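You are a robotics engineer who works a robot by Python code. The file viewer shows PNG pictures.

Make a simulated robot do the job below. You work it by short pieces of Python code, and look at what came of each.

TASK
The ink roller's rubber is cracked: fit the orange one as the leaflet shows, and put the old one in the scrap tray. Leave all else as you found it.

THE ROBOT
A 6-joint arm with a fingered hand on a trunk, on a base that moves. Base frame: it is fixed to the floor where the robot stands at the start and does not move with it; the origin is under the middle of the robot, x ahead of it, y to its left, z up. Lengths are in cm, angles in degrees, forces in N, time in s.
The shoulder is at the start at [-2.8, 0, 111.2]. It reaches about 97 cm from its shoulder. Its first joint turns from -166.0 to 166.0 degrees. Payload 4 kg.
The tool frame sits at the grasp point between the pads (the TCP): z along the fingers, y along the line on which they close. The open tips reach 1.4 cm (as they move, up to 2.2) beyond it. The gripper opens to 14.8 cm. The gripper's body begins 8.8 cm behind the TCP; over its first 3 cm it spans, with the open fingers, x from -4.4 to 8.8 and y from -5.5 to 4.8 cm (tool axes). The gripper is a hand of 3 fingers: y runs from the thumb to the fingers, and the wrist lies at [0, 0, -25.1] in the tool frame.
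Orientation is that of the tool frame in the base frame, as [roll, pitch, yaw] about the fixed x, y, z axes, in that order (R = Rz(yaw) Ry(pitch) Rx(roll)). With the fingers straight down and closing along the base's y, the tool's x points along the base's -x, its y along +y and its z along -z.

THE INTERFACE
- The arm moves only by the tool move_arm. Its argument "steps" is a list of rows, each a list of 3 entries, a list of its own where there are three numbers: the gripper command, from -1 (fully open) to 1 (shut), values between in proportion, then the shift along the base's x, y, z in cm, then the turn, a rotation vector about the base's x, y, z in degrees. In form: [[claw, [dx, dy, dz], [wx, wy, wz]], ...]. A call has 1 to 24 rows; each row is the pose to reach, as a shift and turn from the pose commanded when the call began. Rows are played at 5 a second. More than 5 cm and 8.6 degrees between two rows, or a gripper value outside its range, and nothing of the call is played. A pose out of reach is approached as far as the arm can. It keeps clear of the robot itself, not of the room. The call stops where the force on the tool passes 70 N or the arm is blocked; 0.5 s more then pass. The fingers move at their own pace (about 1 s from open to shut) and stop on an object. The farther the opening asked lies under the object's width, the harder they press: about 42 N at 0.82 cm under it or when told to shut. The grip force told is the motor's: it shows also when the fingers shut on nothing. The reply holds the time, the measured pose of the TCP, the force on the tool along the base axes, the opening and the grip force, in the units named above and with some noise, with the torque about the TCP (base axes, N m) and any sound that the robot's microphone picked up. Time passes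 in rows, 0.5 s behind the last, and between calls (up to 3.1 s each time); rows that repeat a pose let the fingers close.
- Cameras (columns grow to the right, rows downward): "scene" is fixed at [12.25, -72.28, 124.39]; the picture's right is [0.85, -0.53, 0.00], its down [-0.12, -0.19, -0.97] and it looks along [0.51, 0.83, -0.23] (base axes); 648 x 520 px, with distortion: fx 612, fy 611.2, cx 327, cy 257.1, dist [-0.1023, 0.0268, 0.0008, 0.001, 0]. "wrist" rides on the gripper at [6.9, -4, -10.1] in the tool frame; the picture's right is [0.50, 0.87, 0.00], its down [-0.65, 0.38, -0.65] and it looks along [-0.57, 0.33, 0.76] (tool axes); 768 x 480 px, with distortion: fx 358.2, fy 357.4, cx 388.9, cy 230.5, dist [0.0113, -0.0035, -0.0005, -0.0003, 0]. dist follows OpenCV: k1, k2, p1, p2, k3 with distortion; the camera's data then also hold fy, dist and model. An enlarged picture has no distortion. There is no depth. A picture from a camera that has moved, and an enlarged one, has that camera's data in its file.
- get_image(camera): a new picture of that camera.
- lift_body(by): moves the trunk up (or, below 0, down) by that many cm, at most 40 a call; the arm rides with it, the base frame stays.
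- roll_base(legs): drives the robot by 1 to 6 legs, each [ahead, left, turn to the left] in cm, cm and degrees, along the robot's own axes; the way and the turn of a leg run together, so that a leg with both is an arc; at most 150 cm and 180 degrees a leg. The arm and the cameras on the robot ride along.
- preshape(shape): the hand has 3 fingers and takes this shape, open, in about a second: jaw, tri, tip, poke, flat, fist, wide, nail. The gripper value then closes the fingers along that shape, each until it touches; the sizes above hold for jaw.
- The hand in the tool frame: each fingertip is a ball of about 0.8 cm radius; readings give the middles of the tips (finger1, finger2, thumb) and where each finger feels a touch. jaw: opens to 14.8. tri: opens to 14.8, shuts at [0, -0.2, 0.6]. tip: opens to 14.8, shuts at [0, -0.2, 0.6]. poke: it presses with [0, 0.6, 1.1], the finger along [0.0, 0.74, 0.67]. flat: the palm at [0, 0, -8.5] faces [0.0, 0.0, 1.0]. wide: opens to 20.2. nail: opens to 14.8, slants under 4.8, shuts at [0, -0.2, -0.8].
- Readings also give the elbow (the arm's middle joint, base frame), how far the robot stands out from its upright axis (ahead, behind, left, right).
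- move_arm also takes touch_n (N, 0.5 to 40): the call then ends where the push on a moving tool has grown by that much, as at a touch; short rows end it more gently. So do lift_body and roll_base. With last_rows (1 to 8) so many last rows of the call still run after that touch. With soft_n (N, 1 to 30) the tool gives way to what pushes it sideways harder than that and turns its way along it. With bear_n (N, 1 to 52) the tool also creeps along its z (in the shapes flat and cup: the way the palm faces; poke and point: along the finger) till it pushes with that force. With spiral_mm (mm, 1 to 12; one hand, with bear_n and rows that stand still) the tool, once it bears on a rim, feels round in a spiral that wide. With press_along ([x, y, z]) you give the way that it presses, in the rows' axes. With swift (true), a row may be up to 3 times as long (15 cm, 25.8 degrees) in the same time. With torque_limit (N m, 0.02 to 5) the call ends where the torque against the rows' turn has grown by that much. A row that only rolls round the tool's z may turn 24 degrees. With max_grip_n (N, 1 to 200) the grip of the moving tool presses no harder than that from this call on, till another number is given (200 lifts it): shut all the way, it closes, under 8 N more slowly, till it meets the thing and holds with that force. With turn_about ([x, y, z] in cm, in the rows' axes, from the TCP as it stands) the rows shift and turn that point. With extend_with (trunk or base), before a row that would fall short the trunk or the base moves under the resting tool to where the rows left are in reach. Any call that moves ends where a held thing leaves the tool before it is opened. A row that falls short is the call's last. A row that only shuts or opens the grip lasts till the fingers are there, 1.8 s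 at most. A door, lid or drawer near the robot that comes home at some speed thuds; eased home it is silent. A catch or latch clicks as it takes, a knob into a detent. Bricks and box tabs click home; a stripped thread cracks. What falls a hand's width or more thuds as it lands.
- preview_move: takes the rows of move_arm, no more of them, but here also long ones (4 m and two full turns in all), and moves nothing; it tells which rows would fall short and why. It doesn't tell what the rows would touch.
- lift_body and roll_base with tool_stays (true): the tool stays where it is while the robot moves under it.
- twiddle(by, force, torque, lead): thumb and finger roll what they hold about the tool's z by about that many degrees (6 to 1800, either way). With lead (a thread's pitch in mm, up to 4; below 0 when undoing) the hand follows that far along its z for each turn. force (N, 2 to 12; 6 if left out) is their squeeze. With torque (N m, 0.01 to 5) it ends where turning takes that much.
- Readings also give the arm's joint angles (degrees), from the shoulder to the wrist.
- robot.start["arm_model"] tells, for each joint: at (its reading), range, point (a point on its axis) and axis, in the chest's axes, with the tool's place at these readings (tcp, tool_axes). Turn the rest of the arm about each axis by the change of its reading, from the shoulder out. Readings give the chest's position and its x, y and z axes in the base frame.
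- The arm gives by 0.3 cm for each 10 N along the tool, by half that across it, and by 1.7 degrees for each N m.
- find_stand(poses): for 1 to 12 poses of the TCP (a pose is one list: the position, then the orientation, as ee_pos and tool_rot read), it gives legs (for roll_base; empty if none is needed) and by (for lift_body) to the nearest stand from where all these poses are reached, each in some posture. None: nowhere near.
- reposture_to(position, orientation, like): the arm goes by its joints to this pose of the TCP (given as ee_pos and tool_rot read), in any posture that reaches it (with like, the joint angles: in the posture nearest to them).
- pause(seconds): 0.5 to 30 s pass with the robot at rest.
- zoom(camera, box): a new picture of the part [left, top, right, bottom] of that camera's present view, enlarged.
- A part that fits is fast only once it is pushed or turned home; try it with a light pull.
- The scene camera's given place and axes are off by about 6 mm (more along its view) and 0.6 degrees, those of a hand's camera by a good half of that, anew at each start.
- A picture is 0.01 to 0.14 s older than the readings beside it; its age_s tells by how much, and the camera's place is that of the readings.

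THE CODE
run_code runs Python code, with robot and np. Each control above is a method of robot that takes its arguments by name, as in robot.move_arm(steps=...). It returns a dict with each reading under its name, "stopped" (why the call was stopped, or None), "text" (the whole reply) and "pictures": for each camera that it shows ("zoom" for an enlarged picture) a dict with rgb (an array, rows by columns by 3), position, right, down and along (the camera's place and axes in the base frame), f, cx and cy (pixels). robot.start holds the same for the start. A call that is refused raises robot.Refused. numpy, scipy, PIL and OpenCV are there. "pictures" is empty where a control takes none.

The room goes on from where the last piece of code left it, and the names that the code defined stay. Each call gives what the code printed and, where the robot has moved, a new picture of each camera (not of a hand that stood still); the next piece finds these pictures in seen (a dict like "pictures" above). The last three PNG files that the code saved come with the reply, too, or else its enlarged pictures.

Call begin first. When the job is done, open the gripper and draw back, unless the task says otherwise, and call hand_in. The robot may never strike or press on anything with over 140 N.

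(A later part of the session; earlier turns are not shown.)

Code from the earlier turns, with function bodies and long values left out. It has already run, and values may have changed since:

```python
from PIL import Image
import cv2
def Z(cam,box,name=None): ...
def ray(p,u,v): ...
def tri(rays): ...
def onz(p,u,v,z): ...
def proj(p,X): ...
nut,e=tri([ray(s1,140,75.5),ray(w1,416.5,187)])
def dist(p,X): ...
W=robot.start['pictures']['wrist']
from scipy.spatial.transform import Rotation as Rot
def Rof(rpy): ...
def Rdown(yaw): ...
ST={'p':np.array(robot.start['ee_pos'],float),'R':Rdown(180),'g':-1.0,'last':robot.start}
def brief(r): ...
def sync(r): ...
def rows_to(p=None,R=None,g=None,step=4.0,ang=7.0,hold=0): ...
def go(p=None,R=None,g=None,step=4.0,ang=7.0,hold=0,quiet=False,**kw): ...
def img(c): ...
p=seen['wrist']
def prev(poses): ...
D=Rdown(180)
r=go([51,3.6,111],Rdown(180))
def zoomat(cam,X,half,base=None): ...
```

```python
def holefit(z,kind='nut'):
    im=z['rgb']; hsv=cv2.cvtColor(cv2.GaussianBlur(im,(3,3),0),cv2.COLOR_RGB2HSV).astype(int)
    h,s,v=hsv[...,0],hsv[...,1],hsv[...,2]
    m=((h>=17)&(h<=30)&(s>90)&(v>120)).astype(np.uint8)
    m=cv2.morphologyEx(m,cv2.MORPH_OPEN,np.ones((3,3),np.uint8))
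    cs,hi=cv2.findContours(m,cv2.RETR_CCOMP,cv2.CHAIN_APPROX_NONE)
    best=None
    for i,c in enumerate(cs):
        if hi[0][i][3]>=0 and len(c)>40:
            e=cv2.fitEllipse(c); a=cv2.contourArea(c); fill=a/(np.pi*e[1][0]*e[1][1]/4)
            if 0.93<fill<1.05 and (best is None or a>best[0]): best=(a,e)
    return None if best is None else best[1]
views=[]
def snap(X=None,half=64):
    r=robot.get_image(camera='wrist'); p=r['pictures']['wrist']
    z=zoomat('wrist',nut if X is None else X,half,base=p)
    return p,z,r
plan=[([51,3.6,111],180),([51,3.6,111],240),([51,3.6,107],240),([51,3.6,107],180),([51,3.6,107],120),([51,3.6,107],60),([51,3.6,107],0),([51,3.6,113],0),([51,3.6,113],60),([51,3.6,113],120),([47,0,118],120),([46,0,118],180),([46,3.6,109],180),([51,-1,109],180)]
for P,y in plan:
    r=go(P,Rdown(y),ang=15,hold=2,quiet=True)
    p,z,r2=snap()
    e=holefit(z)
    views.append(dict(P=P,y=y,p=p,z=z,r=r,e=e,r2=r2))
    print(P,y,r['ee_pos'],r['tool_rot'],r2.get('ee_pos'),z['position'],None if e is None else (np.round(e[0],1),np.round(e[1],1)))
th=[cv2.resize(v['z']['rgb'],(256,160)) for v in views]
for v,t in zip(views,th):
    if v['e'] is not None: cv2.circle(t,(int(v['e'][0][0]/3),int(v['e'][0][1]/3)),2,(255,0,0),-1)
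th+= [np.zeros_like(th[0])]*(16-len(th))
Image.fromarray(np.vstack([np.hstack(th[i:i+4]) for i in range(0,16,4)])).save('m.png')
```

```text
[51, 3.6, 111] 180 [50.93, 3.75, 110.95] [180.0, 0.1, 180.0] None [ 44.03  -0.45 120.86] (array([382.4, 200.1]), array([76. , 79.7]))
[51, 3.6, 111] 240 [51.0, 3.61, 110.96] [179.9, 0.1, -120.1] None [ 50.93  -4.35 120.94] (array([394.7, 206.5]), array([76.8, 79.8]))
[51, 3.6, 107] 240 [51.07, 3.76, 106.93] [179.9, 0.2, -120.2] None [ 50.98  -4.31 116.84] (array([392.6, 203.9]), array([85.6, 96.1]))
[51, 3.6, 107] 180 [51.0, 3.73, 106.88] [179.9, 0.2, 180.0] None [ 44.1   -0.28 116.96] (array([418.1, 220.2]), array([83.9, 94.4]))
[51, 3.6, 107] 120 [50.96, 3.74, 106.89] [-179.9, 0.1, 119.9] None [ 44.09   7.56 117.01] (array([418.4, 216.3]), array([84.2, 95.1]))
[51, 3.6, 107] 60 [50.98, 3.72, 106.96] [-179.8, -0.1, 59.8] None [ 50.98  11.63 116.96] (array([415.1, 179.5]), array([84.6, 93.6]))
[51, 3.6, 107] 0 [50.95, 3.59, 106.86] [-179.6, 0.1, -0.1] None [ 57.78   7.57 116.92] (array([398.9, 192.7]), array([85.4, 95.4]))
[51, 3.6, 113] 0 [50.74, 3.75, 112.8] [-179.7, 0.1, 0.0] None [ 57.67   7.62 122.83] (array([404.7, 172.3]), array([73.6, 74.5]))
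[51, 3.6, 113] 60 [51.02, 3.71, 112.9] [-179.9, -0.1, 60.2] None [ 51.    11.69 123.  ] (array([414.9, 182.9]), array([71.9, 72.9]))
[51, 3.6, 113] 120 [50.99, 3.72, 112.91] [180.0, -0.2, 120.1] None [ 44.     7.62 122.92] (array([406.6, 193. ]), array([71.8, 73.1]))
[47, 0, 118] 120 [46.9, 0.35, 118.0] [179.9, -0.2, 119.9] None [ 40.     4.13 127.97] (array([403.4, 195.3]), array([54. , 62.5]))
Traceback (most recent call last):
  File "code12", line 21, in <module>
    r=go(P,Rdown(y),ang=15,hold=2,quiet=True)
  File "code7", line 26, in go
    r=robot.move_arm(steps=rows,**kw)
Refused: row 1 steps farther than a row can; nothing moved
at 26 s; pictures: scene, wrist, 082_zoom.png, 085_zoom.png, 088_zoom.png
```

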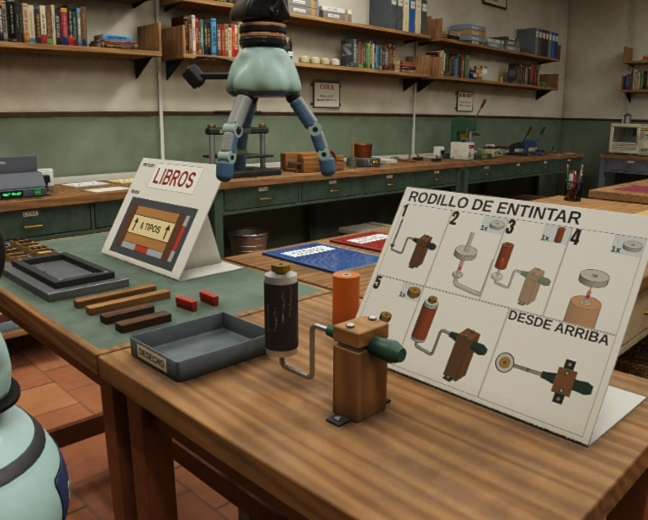

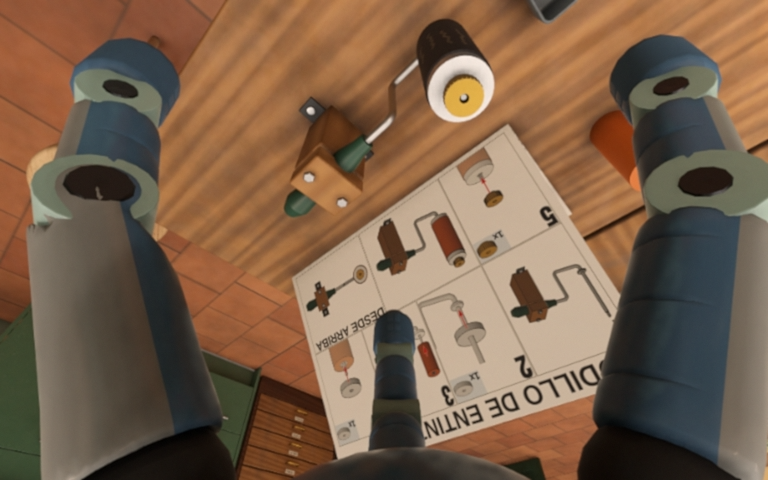

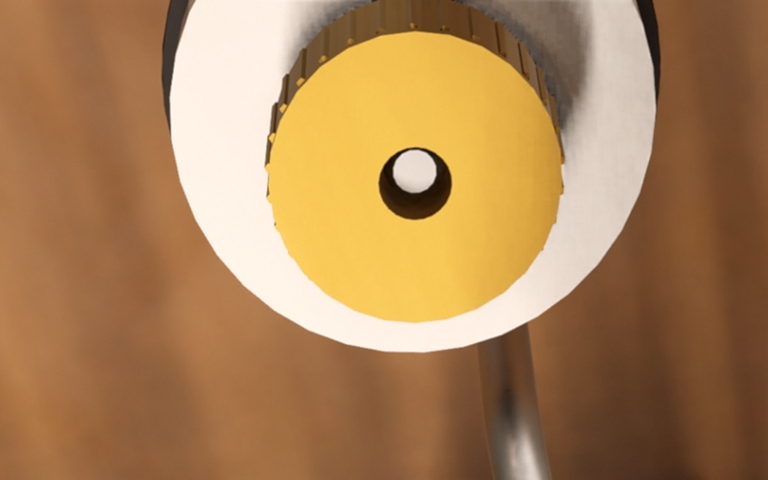

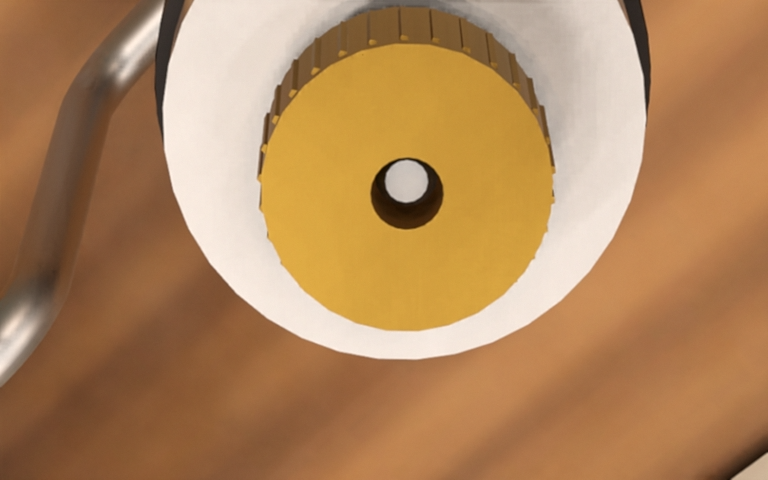

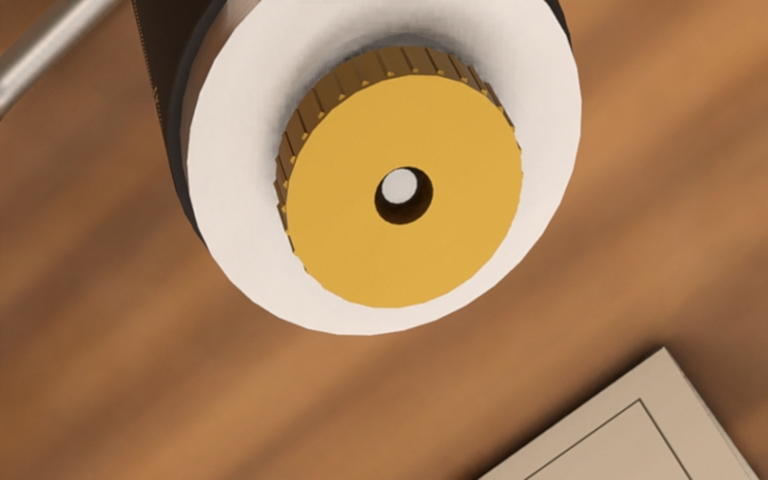

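```python
plan=[([46,0,118],180),([44,0,109],180),([44,5,109],180),([50,-3,109],180),([40,-4,111],180),([51,3.6,111],180)]
for P,y in plan:
    r=go(P,Rdown(y),ang=8,hold=3,quiet=True)
    p,z,r2=snap()
    e=holefit(z)
    views.append(dict(P=P,y=y,p=p,z=z,r=r,e=e,r2=r2))
    print(P,y,r['ee_pos'],r['tool_rot'],z['position'],None if e is None else (np.round(e[0],1),np.round(e[1],1)))
from scipy.optimize import least_squares
def corr(p,c):
    B=np.stack([p['right'],p['down'],p['along']],1)
    B2=B@Rot.from_rotvec(c[3:6],degrees=True).as_matrix()
    q=dict(p);q['position']=np.array(p['position'])+B@c[:3];q['right'],q['down'],q['along']=B2.T
    return q
V=[v for v in views if v['e'] is not None]
def res(x):
    out=[]
    for v in V:
        q=corr(v['z'],x[:6]);d=(x[6:9]-q['position'])@q['along']
        out+=list((proj(q,x[6:9])[0]-v['e'][0])/q['f']*d/0.06)
    return np.r_[out,x[:3]/0.3,x[3:6]/0.35]
s=least_squares(res,np.r_[np.zeros(6),nut]);print(s.x.round(3));print((s.fun[:-6]*0.06).reshape(-1,2).round(2))
print(np.sqrt(np.diag(np.linalg.inv(s.jac.T@s.jac))).round(3))
```

```text
[46, 0, 118] 180 [45.84, -0.01, 117.94] [179.8, -0.1, -179.8] [ 39.08  -3.97 127.98] (array([402.6, 217.1]), array([46.4, 51.8]))
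[44, 0, 109] 180 [43.95, 0.12, 108.82] [-180.0, 0.1, -179.8] [ 37.08  -3.79 118.96] (array([408.5, 235.6]), array([46.5, 65.6]))
[44, 5, 109] 180 [44.03, 5.15, 108.95] [-180.0, 0.2, -179.8] [ 37.11   1.07 119.04] (array([393.8, 222.5]), array([53.1, 72. ]))
[50, -3, 109] 180 [49.81, -3.03, 109.13] [-180.0, 0.1, -179.8] [ 42.88  -7.   119.02] (array([416.1, 216.3]), array([55.4, 74.6]))
[40, -4, 111] 180 [39.78, -3.96, 110.77] [-180.0, 0.2, -179.8] [ 32.98  -7.9  120.81] (array([408.1, 230.2]), array([34. , 52.9]))
[51, 3.6, 111] 180 [51.04, 3.8, 110.93] [-180.0, 0.1, -179.9] [ 4.4030e+01 -1.0000e-02  1.2085e+02] (array([410.9, 216.2]), array([75.7, 78.9]))
[-1.50000e-01  3.12000e-01  2.72000e-01 -3.71000e-01 -9.10000e-02
  4.18000e-01  5.10970e+01  3.68100e+00  1.03614e+02]
[[ 0.16  0.06]
 [-0.05 -0.03]
 [ 0.01  0.04]
 [-0.06 -0.05]
 [ 0.04 -0.08]
 [ 0.04  0.07]
 [ 0.01 -0.06]
 [-0.05  0.05]
 [-0.09  0.05]
 [ 0.03  0.03]
 [ 0.1   0.04]
 [-0.02 -0.03]
 [-0.08 -0.09]
 [ 0.    0.04]
 [ 0.04  0.02]
 [-0.01  0.  ]
 [-0.08 -0.06]]
[0.064 0.201 0.231 0.173 0.184 0.19  0.018 0.019 0.311]
at 35 s; pictures: scene, wrist, 102_zoom.png, 105_zoom.png, 108_zoom.png
```

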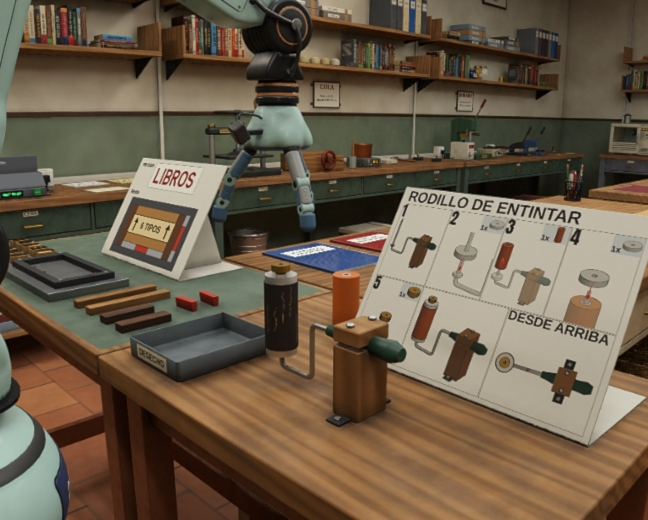

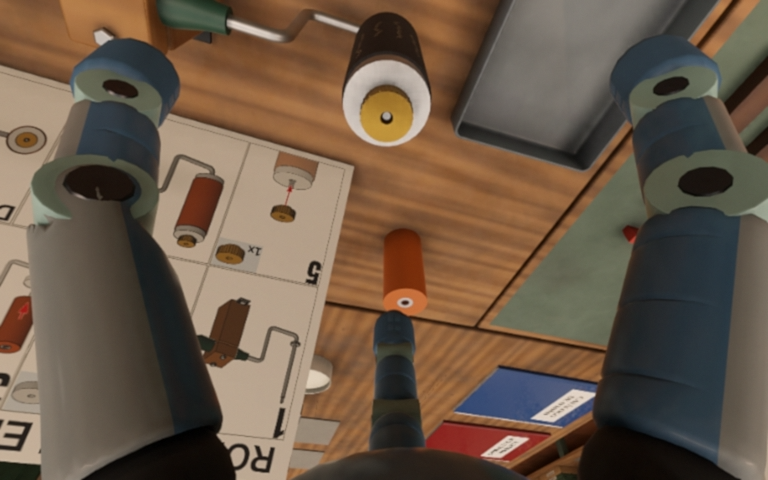

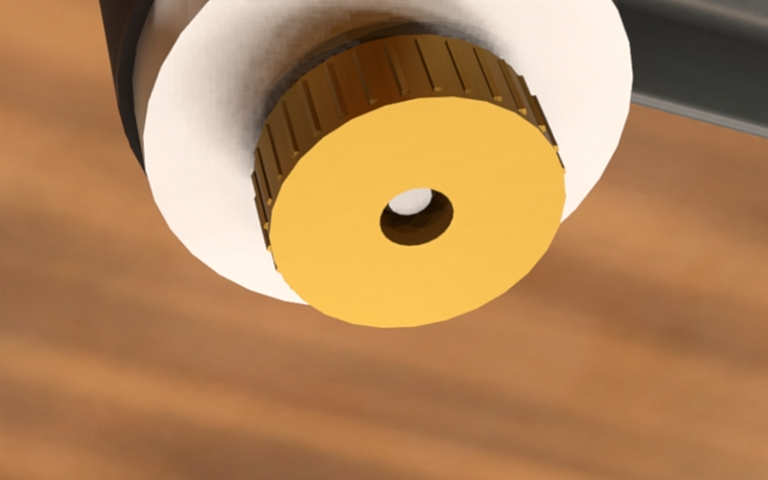

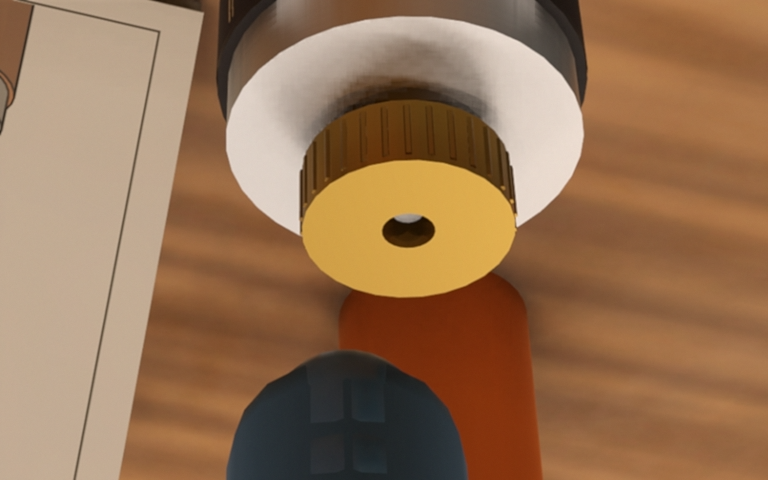

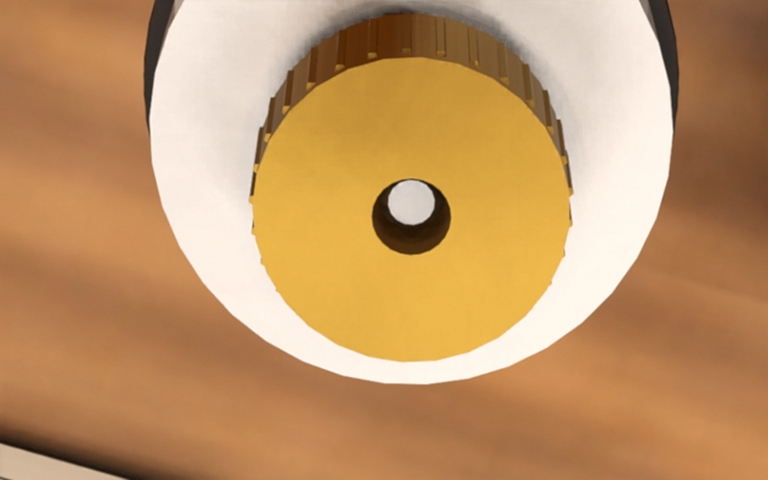

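```python
CW=s.x[:6].copy(); NUT=s.x[6:9].copy()
r=robot.preshape(shape='tip');brief(r);print(r['fingertips'])
for g in (-1,-0.5,0,0.2,0.4,0.6,0.8,1.0):
    r=go(g=g,quiet=True,hold=1);print(g,r['finger_gap'],r['fingertips'],r['finger_force'])
r=go(g=0.6,quiet=True,hold=1)
zs=Z('scene',[225,190,333,277])
```

```text
t 35.6 pos [51.01, 3.78, 110.94] rot [-180.0, 0.1, -179.8] F [-0.6, -0.1, -0.1] T [0.0, 0.0, 0.03] gap 14.8 gf 0.0 stop None
[[7.1, 4.16, 0.62], [-7.1, 4.06, 0.63], [-0.03, -8.24, 0.53]]
-1 14.8 [[7.1, 4.16, 0.62], [-7.1, 4.06, 0.63], [-0.03, -8.24, 0.53]] 0.0
-0.5 10.67 [[5.47, 3.14, 0.64], [-5.36, 3.08, 0.61], [0.04, -6.28, 0.54]] 0.1
0 7.31 [[3.82, 2.2, 0.63], [-3.85, 2.22, 0.65], [-0.01, -4.48, 0.65]] 0.1
0.2 5.97 [[3.15, 1.82, 0.62], [-3.14, 1.78, 0.58], [0.02, -3.8, 0.55]] 0.1
0.4 4.37 [[2.54, 1.51, 0.59], [-2.5, 1.49, 0.52], [-0.01, -2.99, 0.58]] 0.0
0.6 2.68 [[1.33, 0.79, 0.28], [-1.38, 0.79, 0.29], [-0.01, -1.68, 0.42]] 0.1
0.8 1.38 [[1.2, 0.81, 0.63], [-1.12, 0.74, 0.64], [-0.06, -1.49, 0.57]] 0.0
1.0 0.0 [[0.33, 0.25, 0.65], [-0.56, 0.32, 0.57], [-0.03, -0.48, 0.5]] 42.1
at 46 s; pictures: scene, wrist, 120_zoom.png
```

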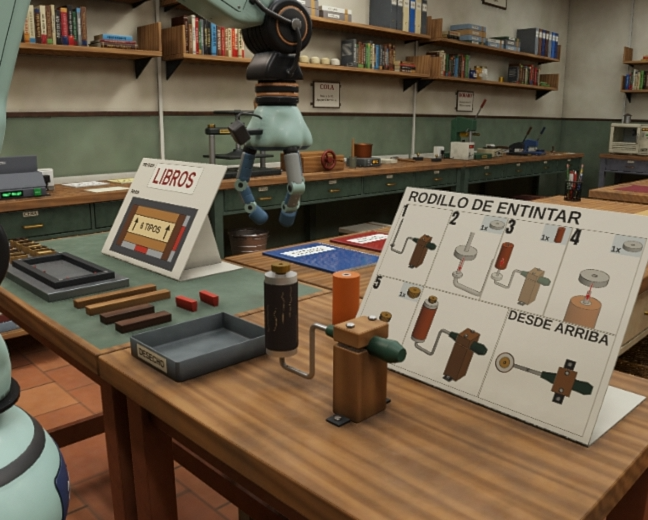

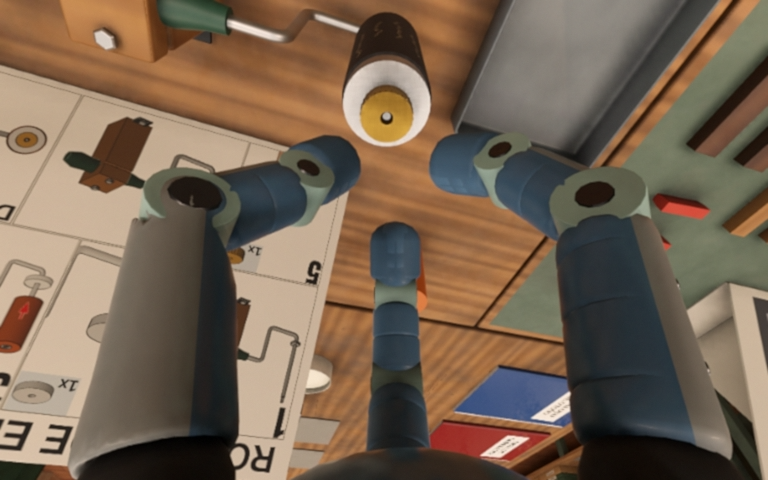

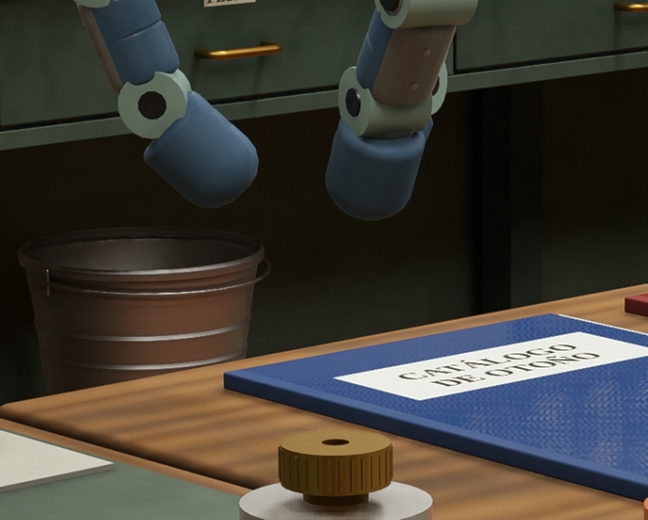

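```python
def meanpose(n=6):
    P=[];Rr=[];F=[]
    for i in range(n):
        r=robot.pause(seconds=0.5);P.append(r['ee_pos']);Rr.append(r['tool_rot']);F.append(r['force'])
    ST['last']=r
    return np.mean(P,0),Rof(Rr).mean(),np.mean(F,0)
def tilt(R): 
    z=R.as_matrix()[:,2]; return np.degrees(z[:2]).round(2)
P,Rm,F=meanpose();print(P.round(2),tilt(Rm),Rm.as_euler('xyz',degrees=True).round(2),F.round(2))
ST['p']=P;ST['R']=Rm
r=go([NUT[0],NUT[1],106.2],Rdown(180),g=0.88,hold=2)
print(r['fingertips'])
za=Z('scene',[225,215,333,302])
r=go([NUT[0],NUT[1],104.0],step=0.1,touch_n=2)
P,Rm,F=meanpose(4);print(P.round(2),F.round(2),ST['last']['fingertips'])
zb=Z('scene',[225,215,333,302])
```

```text
[ 51.01   3.78 110.94] [0.1 0. ] [ 1.800e+02  1.000e-01 -1.798e+02] [-0.2  -0.25  0.05]
t 50.4 pos [51.03, 3.59, 106.14] rot [-180.0, -0.2, 179.8] F [-0.1, -0.2, -0.1] T [0.0, -0.01, 0.03] gap 1.11 gf 0.3 stop None
   | mean force: [0.29, 0.05, -0.37]
   | joints allow a turn about the tool's z of: [250.0, -80.0]
[[0.54, 0.2, 0.22], [-0.45, 0.21, 0.14], [-0.01, -0.69, 0.22]]
t 53.8 pos [51.1, 3.56, 104.95] rot [-180.0, -0.2, 179.8] F [1.0, -1.0, 1.0] T [-0.03, -0.01, 0.05] gap 0.81 gf 0.1 stop stopped in row 15: the force on the tool changed by as much as was asked; the commanded pose now lies on the row's line, as far along as the tool got
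   | touch: [-, [-1.02, 0.37, 1.43], -]
   | joints allow a turn about the tool's z of: [250.0, -80.0]
   | stopped in row 15: the force on the tool changed by as much as was asked; the commanded pose now lies on the row's line, as far along as the tool got
[ 51.1    3.56 104.94] [-0.15 -0.03  0.27] [[1.16, 0.57, 0.58], [-1.13, 0.62, 0.65], [0.05, -1.26, 0.58]]
at 56 s; pictures: scene, wrist, 129_zoom.png, 135_zoom.png
```

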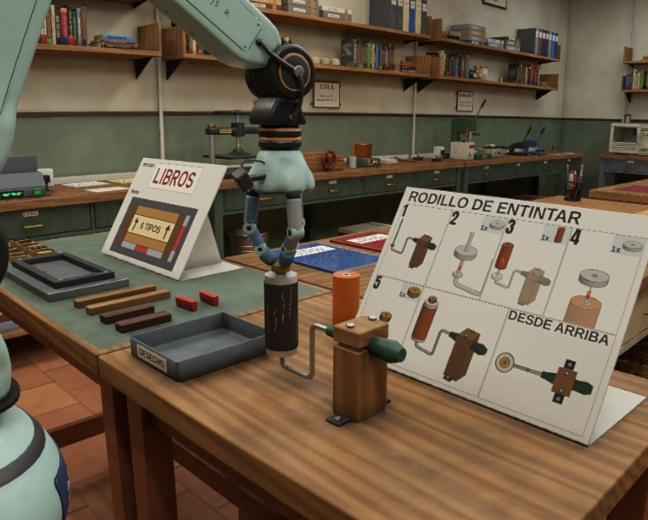

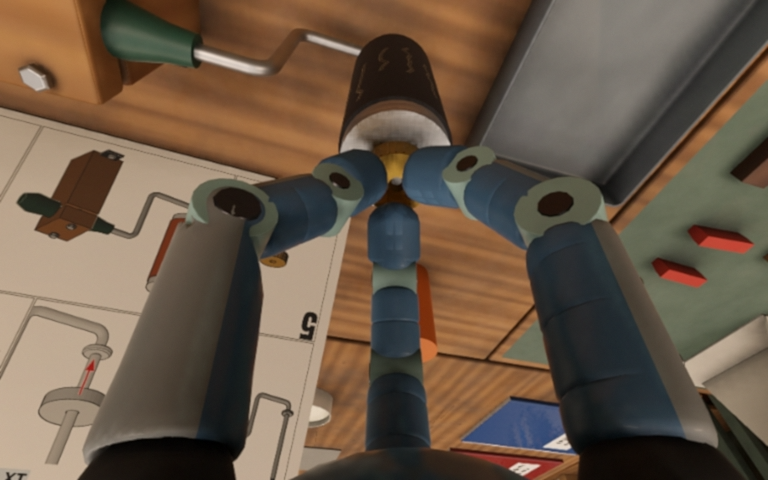

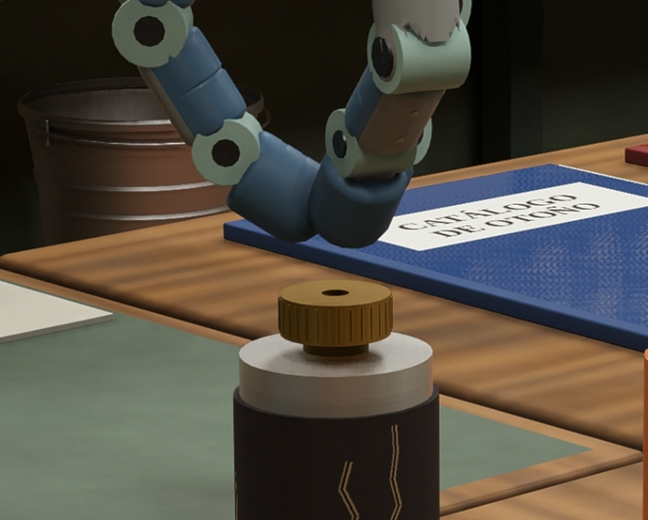

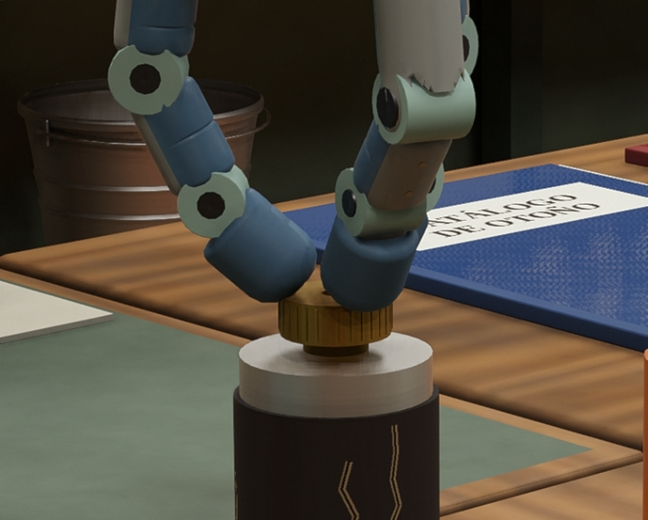

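```python
def res2(x):
    return np.r_[res(x),(x[8]-103.53)/0.04]
s=least_squares(res2,s.x);print(s.x.round(3));CW=s.x[:6].copy();NUT=s.x[6:9].copy()
def settle(target,R=None,n=4,tol=0.04):
    # measure mean pose, then trim the commanded pose
    P,Rm,F=meanpose(n)
    ST['p']=P;ST['R']=Rm
    r=go(target,R if R is not None else Rm,quiet=True,hold=1)
    P,Rm,F=meanpose(n)
    print('at',P.round(2),'tilt',tilt(Rm),'yaw',Rm.as_euler('xyz',degrees=True)[2].round(1),'F',F.round(2))
    return P,Rm,F
r=go([NUT[0],NUT[1],106],Rdown(180),quiet=True)
r=go(g=0.35,hold=3,quiet=True)
settle([NUT[0],NUT[1],106],Rdown(180))
r=go([NUT[0],NUT[1],103.7],step=0.4,touch_n=3,hold=2)
P,Rm,F=meanpose(4);print(P.round(2),ST['last']['fingertips'])
zb=Z('scene',[225,225,333,312])
zc=Z('wrist',[300,140,490,260])
```

```text
[-1.49000e-01  2.61000e-01  3.29000e-01 -3.64000e-01 -9.30000e-02
  4.17000e-01  5.10970e+01  3.68200e+00  1.03531e+02]
at [ 51.04   3.66 105.88] tilt [ 0.4 -0.1] yaw -179.8 F [ 0.12  0.25 -0.15]
t 64.2 pos [50.94, 3.62, 103.66] rot [-179.8, 0.3, -179.7] F [0.6, -0.2, -0.2] T [0.0, 0.0, 0.01] gap 4.74 gf 0.0 stop None
   | mean force: [0.03, -0.06, 0.04]
   | joints allow a turn about the tool's z of: [250.0, -80.0]
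[ 50.94   3.62 103.67] [[2.7, 1.57, 0.54], [-2.87, 1.59, 0.62], [-0.04, -3.22, 0.64]]
at 66 s; pictures: scene, wrist, 153_zoom.png, 154_zoom.png
```

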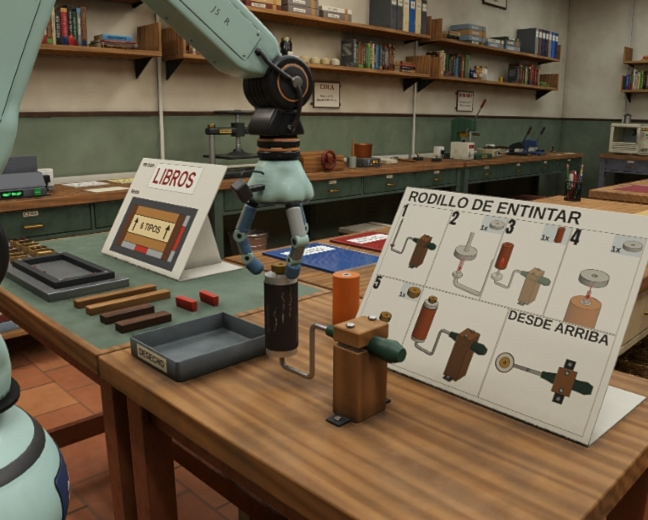

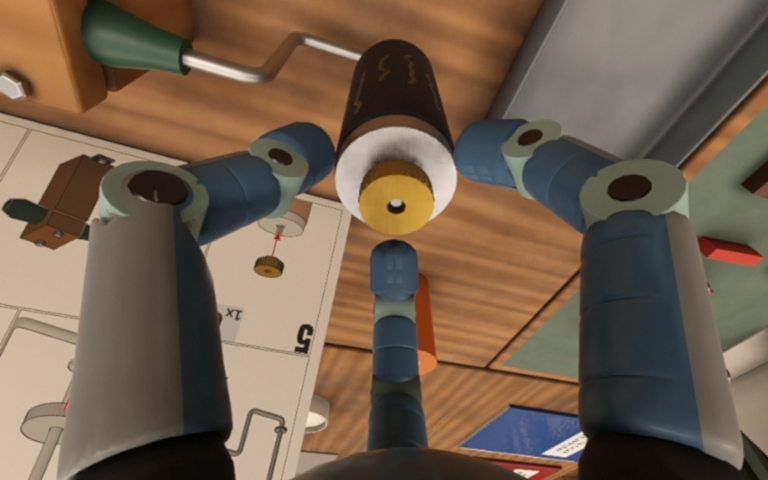

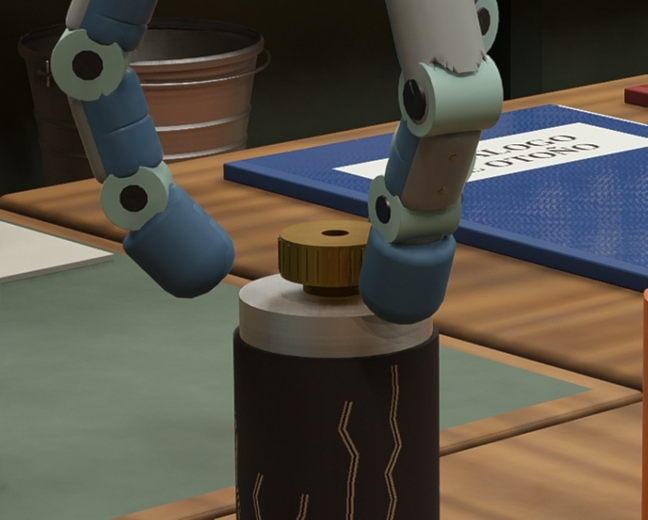

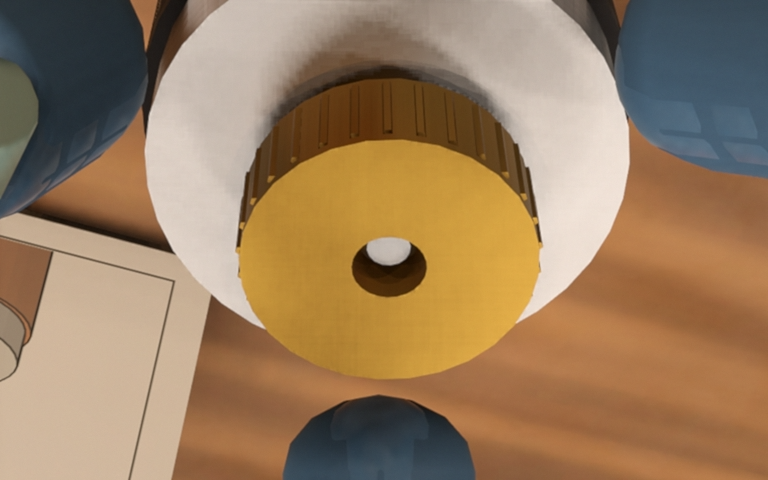

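```python
def nudge(d=(0,0,0),w=(0,0,0),**kw):
    return go(ST['p']+np.array(d,float),Rot.from_rotvec(w,degrees=True)*ST['R'],**kw)
def trim(target,R=None,n=3,it=2,tol=0.05):
    for i in range(it+1):
        P,Rm,F=meanpose(n)
        d=np.array(target)-P; w=np.zeros(3) if R is None else (R*Rm.inv()).as_rotvec(degrees=True)
        if i==it or (np.abs(d).max()<tol and np.abs(w).max()<0.25): break
        nudge(d*0.9,w*0.9,quiet=True,hold=1)
    print('at',P.round(2),'tilt',tilt(Rm),'yaw',Rm.as_euler('xyz',degrees=True)[2].round(1),'F',F.round(2))
    return P,Rm,F
trim([NUT[0],NUT[1],103.67],Rdown(180))
r=go(g=1.0,hold=4,max_grip_n=12);print(r['fingertips'])
P,Rm,F=meanpose(3);print(P.round(2),F.round(2),ST['last']['text'])
zb=Z('scene',[225,225,333,312])
zc=Z('wrist',[300,140,490,260])
```

```text
at [ 51.09   3.71 103.75] tilt [-0.1  0.1] yaw -179.7 F [-0.2   0.03  0.17]
t 74.2 pos [51.07, 3.71, 103.7] rot [179.8, -0.1, -179.7] F [-0.3, -0.7, 1.0] T [0.02, 0.02, -0.01] gap 2.15 gf 12.0 stop None
   | mean force: [-0.48, -0.14, 0.19]
   | touch: [[1.18, 0.73, 0.63], [-1.1, 0.63, 0.55], [-0.02, -1.37, 0.5]]
   | joints allow a turn about the tool's z of: [250.0, -80.0]
[[1.65, 0.89, 0.6], [-1.62, 0.88, 0.6], [-0.03, -1.77, 0.49]]
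[ 51.07   3.71 103.7 ] [-1.03  0.07  0.1 ] time: 75.8
ee_pos: [51.07, 3.71, 103.7]
tool_rot: [179.8, -0.1, -179.7]
force: [-0.7, 0.6, -0.6]
mean force: [-0.95, -0.17, 0.06]
ft_torque: [0.03, 0.02, -0.01]
finger_gap: 2.15
finger_force: 12.5
shape: tip
fingertips: [[1.65, 0.89, 0.6], [-1.62, 0.88, 0.6], [-0.03, -1.77, 0.49]]
touch: [[1.04, 0.71, 0.55], [-1.11, 0.59, 0.57], [-0.11, -1.28, 0.49]]
joint angles: [-5.2, 5.3, 0.0, 113.9, -0.9, 52.6, -84.5]
elbow: [21.37, 0.65, 146.4]
trunk travel left (down, up): [-26.3, 5.4]
robot x, y, heading: [11.66, 0.23, 0.0]
stands out: [44.9, 28.6, 33.5, 26.0]
chest position: [6.11, -0.11, 111.63]
chest axes: [[0.9896, 0.0024, -0.1437], [-0.0025, 1.0, 0.0], [0.1437, 0.0004, 0.9896]]
at 76 s; pictures: scene, wrist, 171_zoom.png, 172_zoom.png
```

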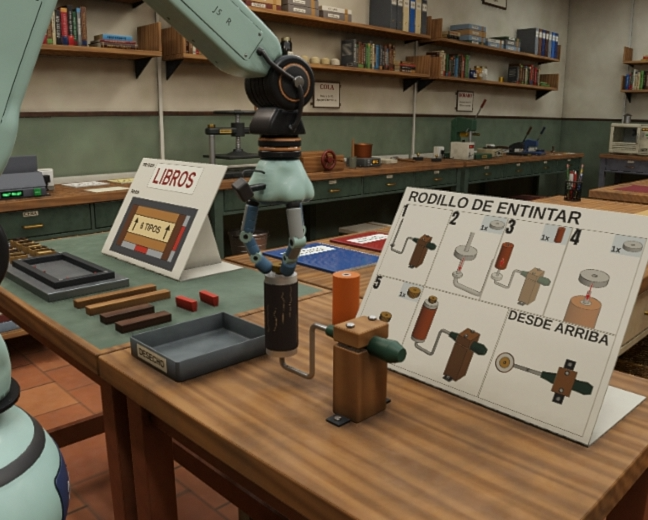

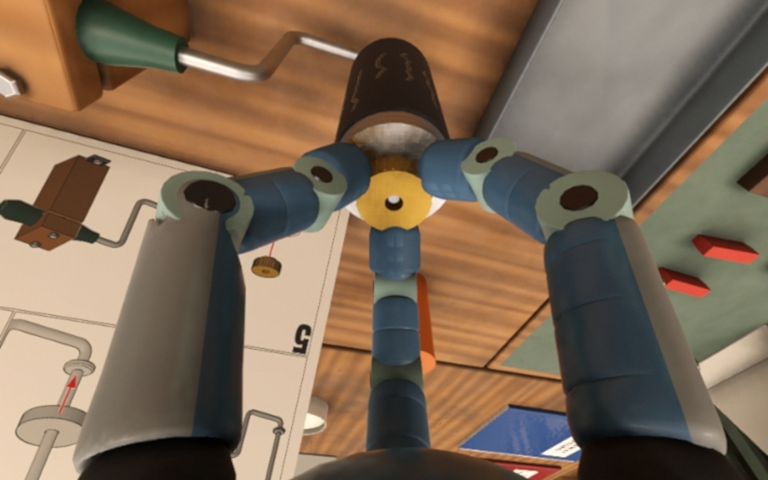

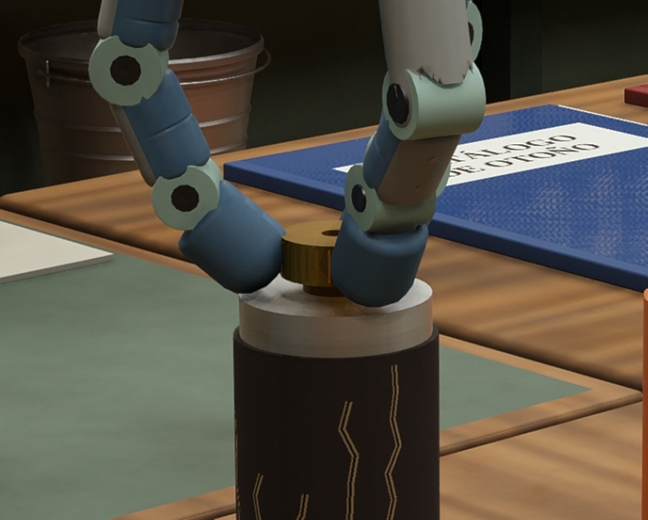

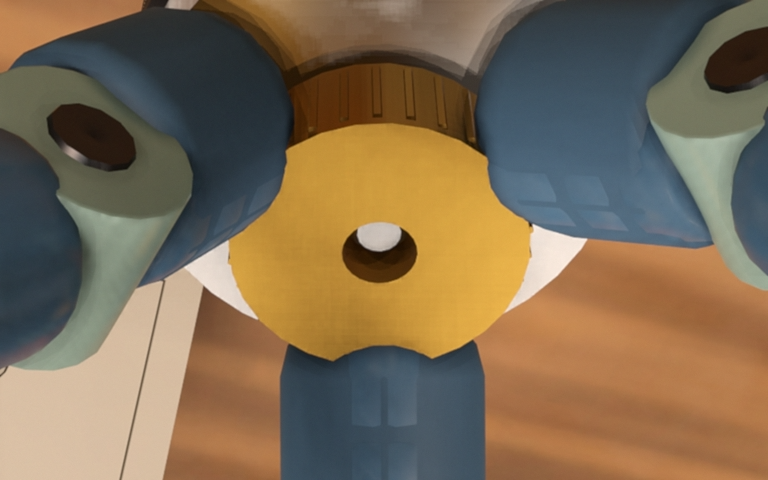

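```python
ref_nut_scene=zb; ref_nut_wrist=zc
for i in range(10):
    r=nudge(w=(0,0,2 if i<5 else 6),quiet=True,torque_limit=0.6)
    print(i,r['tool_rot'],r['ft_torque'],r['force'],r['finger_gap'],r['stopped'])
    if r['stopped']:break
zc=Z('wrist',[300,140,490,260])
```

```text
0 [179.9, -0.1, -178.0] [0.01, 0.01, -0.05] [-0.7, 0.1, 0.1] 2.18 None
1 [180.0, -0.3, -176.0] [-0.01, -0.01, -0.06] [-3.6, -1.1, -0.4] 2.18 None
2 [180.0, -0.2, -174.2] [0.02, -0.01, -0.05] [-1.4, -1.3, 0.0] 2.18 None
3 [179.8, -0.4, -172.1] [-0.02, 0.0, -0.09] [-2.7, -1.4, 0.5] 2.19 None
4 [179.7, -0.1, -170.1] [-0.01, 0.04, -0.14] [-4.3, -1.3, -1.4] 2.19 None
5 [180.0, 0.0, -164.1] [-0.05, 0.05, -0.17] [0.0, -2.4, 0.1] 2.13 None
6 [180.0, -0.1, -158.2] [0.01, 0.02, -0.18] [0.4, 0.7, -0.5] 2.13 None
7 [179.7, 0.1, -152.0] [-0.03, 0.03, -0.25] [3.7, -0.8, 0.5] 2.12 None
8 [179.9, 0.2, -146.1] [0.0, -0.01, -0.26] [3.4, 0.9, -0.4] 2.19 None
9 [179.9, 0.4, -140.2] [-0.02, 0.0, -0.05] [5.1, 3.8, -0.4] 2.21 None
at 82 s; pictures: scene, wrist, 184_zoom.png
```

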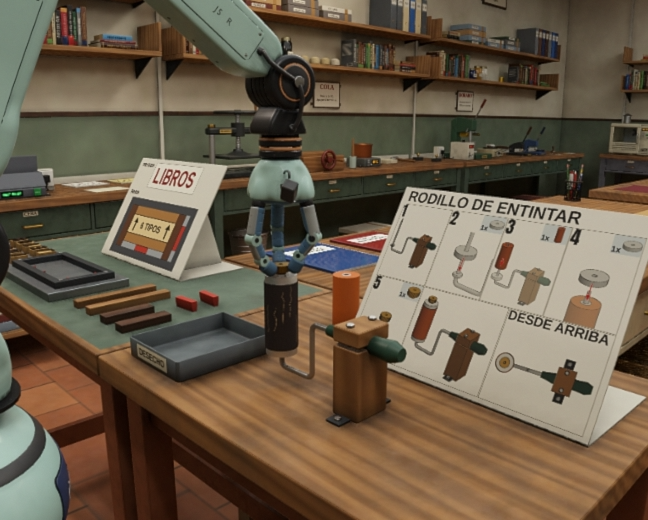

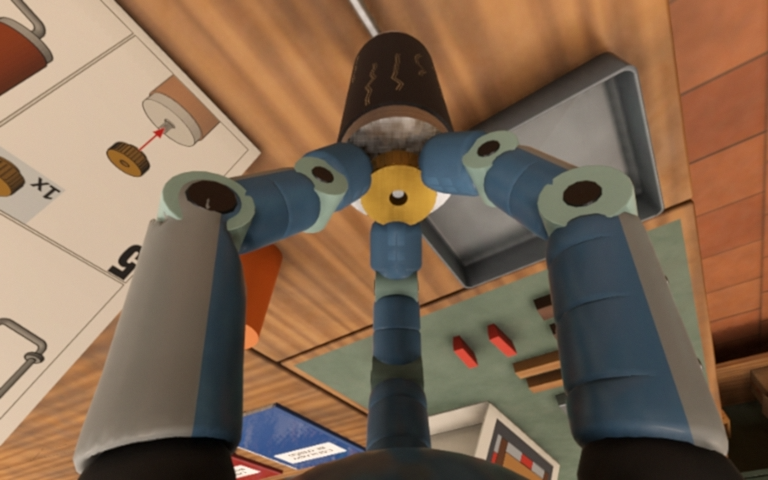

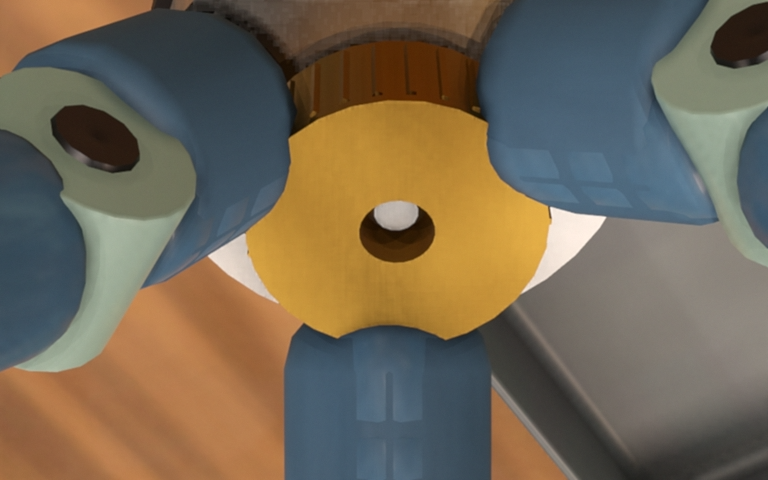

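```python
def relax(n=3,it=3,k=0.018,tol=0.8):
    for i in range(it):
        P,Rm,F=meanpose(n)
        if np.abs(F[:2]).max()<tol: break
        nudge((F[0]*k,F[1]*k,0),quiet=True,hold=1)
    print('at',P.round(2),'tilt',tilt(Rm),'F',F.round(2))
    return P,Rm,F
relax()
r=robot.twiddle(by=-360,lead=-1.0,force=6);brief(r)
zb=Z('scene',[225,225,333,312])
zc=Z('wrist',[300,140,490,260])
```

```text
at [ 51.44   3.75 103.77] tilt [0.02 0.28] F [ 0.23 -0.4  -0.03]
t 120.8 pos [51.23, 3.69, 103.81] rot [179.7, 0.0, -139.8] F [0.1, 0.4, 0.3] T [-0.04, -0.03, 0.02] gap 2.93 gf 0.1 stop None
   | mean force: [-0.02, -0.26, -0.4]
   | fingers rolled: -360.0
   | strokes: 3
at 121 s; pictures: scene, wrist, 198_zoom.png, 199_zoom.png
```

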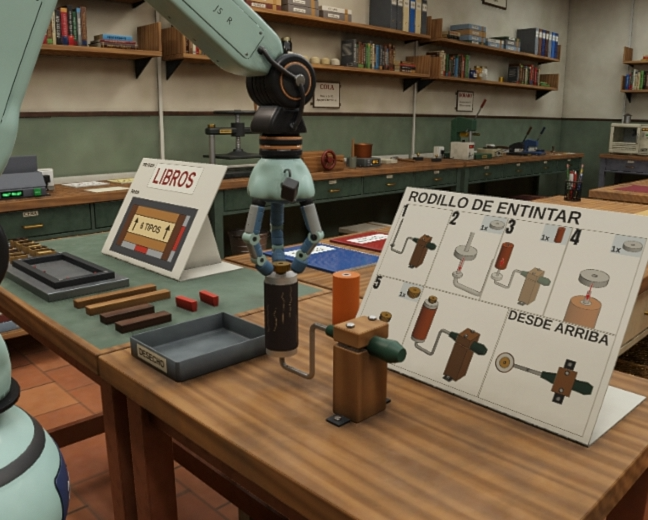

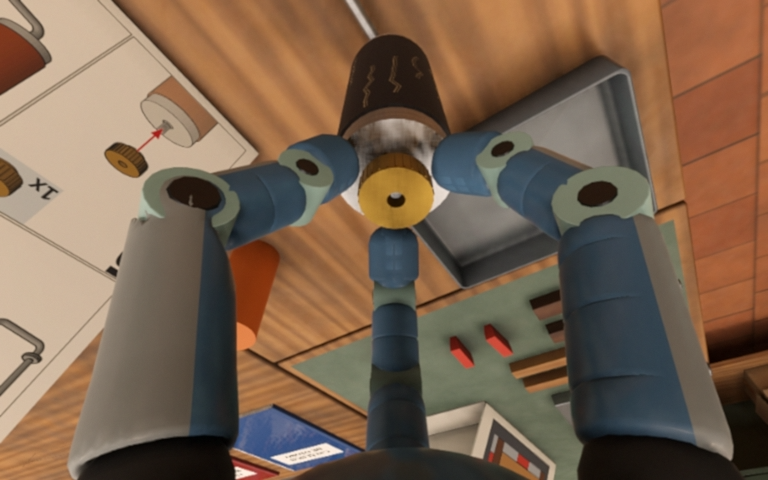

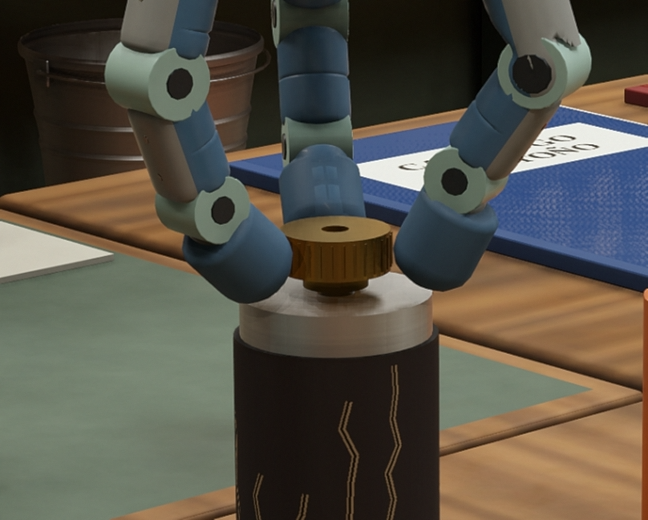

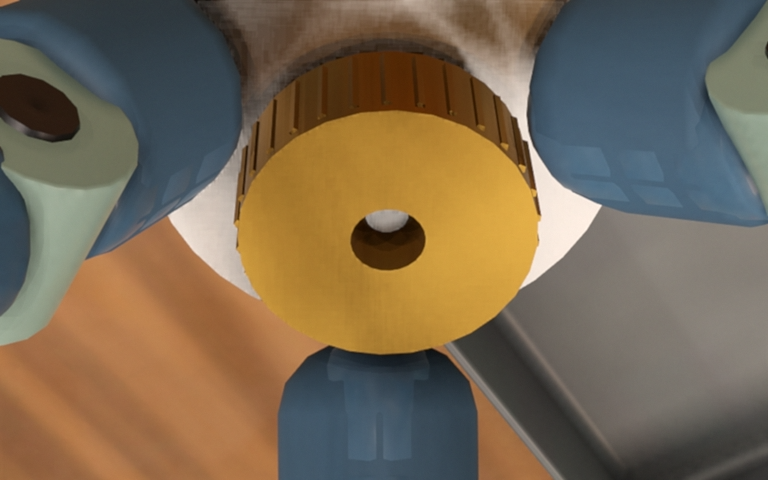

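```python
sync(r)
trim([NUT[0],NUT[1],103.8],Rdown(-140))
r=robot.twiddle(by=-1080,lead=-1.0,force=6);brief(r);sync(r)
zb=Z('scene',[225,225,333,312])
zc=Z('wrist',[300,140,490,260])
```

```text
at [ 51.16   3.66 103.77] tilt [ 0.27 -0.17] yaw -140.4 F [ 2.37 -0.8   0.5 ]
t 196.1 pos [51.3, 3.69, 104.06] rot [179.6, -0.2, -120.2] F [0.4, -0.2, 0.4] T [0.03, -0.05, 0.0] gap 3.14 gf 0.1 stop None
   | mean force: [-0.01, -0.05, -0.39]
   | fingers rolled: -920.0
   | strokes: 6
at 196 s; pictures: scene, wrist, 213_zoom.png, 214_zoom.png
```

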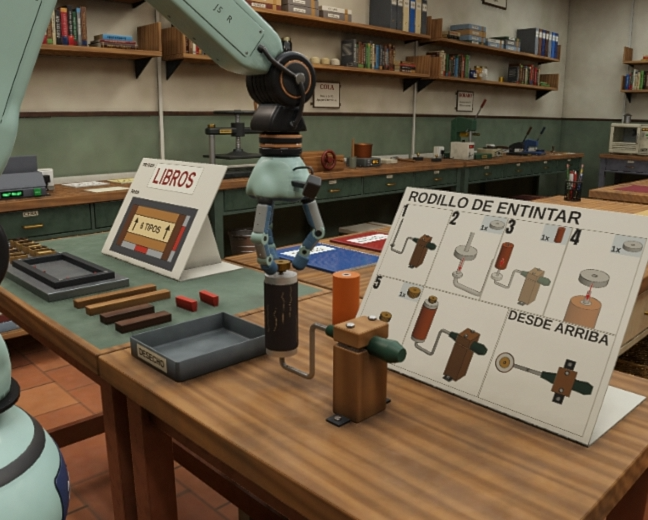

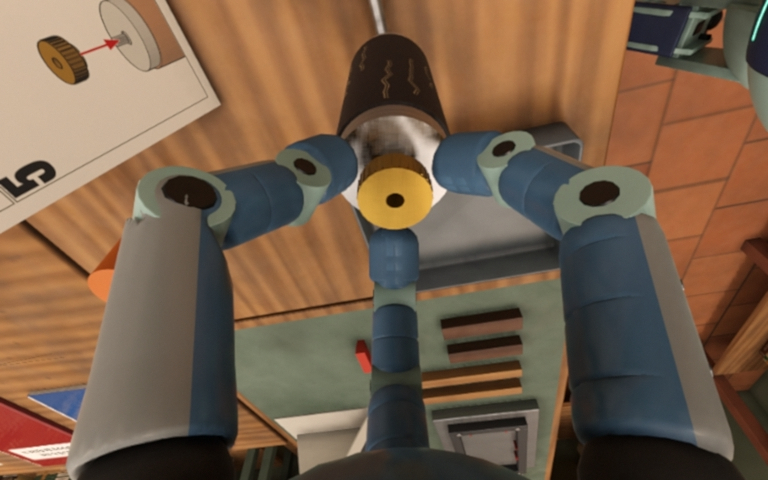

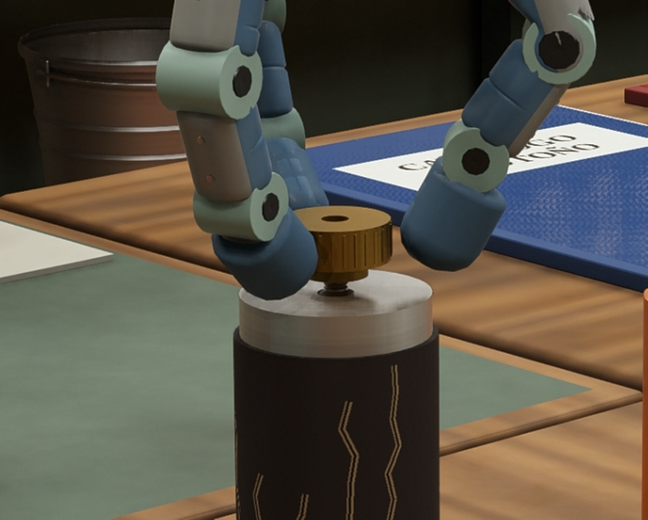

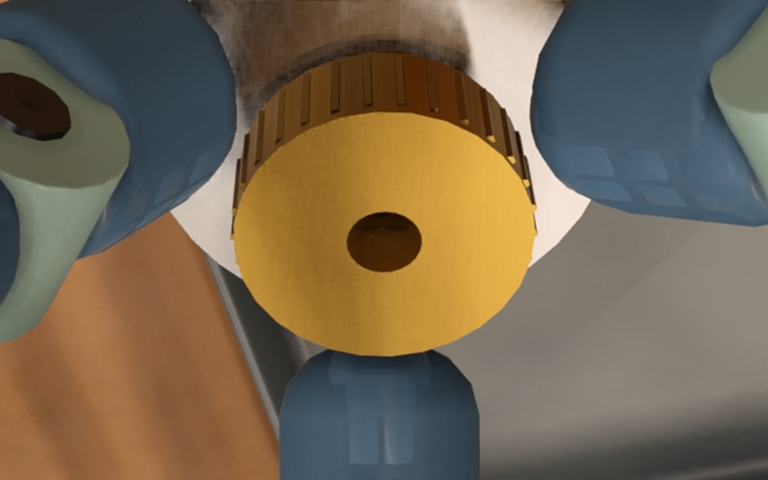

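```python
print(onz(corr(zc,CW),384,241.5,103.89), onz(corr(ref_nut_wrist,CW),380,253,103.53), r['fingertips'])
def totool(X,r=None,P=None,R=None):
    if r is not None: P=np.array(r['ee_pos']);R=Rof(r['tool_rot'])
    return R.inv().apply(np.array(X)-P)
r=robot.twiddle(by=-1080,lead=-1.0,force=6);brief(r);sync(r)
zb=Z('scene',[225,225,333,312])
zc=Z('wrist',[300,140,490,260])
```

```text
[ 51.07022084   3.58718923 103.89      ] [ 50.94994696   3.72150205 103.53      ] [[2.07, 1.19, 0.55], [-2.04, 1.16, 0.56], [-0.02, -2.45, 0.62]]
t 213.0 pos [51.18, 3.75, 104.52] rot [179.8, -0.2, -120.1] F [0.5, 0.0, -0.5] T [-0.01, 0.0, 0.01] gap 2.26 gf 6.2 stop it has come off its thread and is still held
   | touch: [[1.23, 0.49, 0.57], [-1.25, 0.56, 0.55], [0.05, -1.32, 0.6]]
   | fingers rolled: -180.0
   | strokes: 2
   | stopped: it has come off its thread and is still held
at 213 s; pictures: scene, wrist, 217_zoom.png, 218_zoom.png
```

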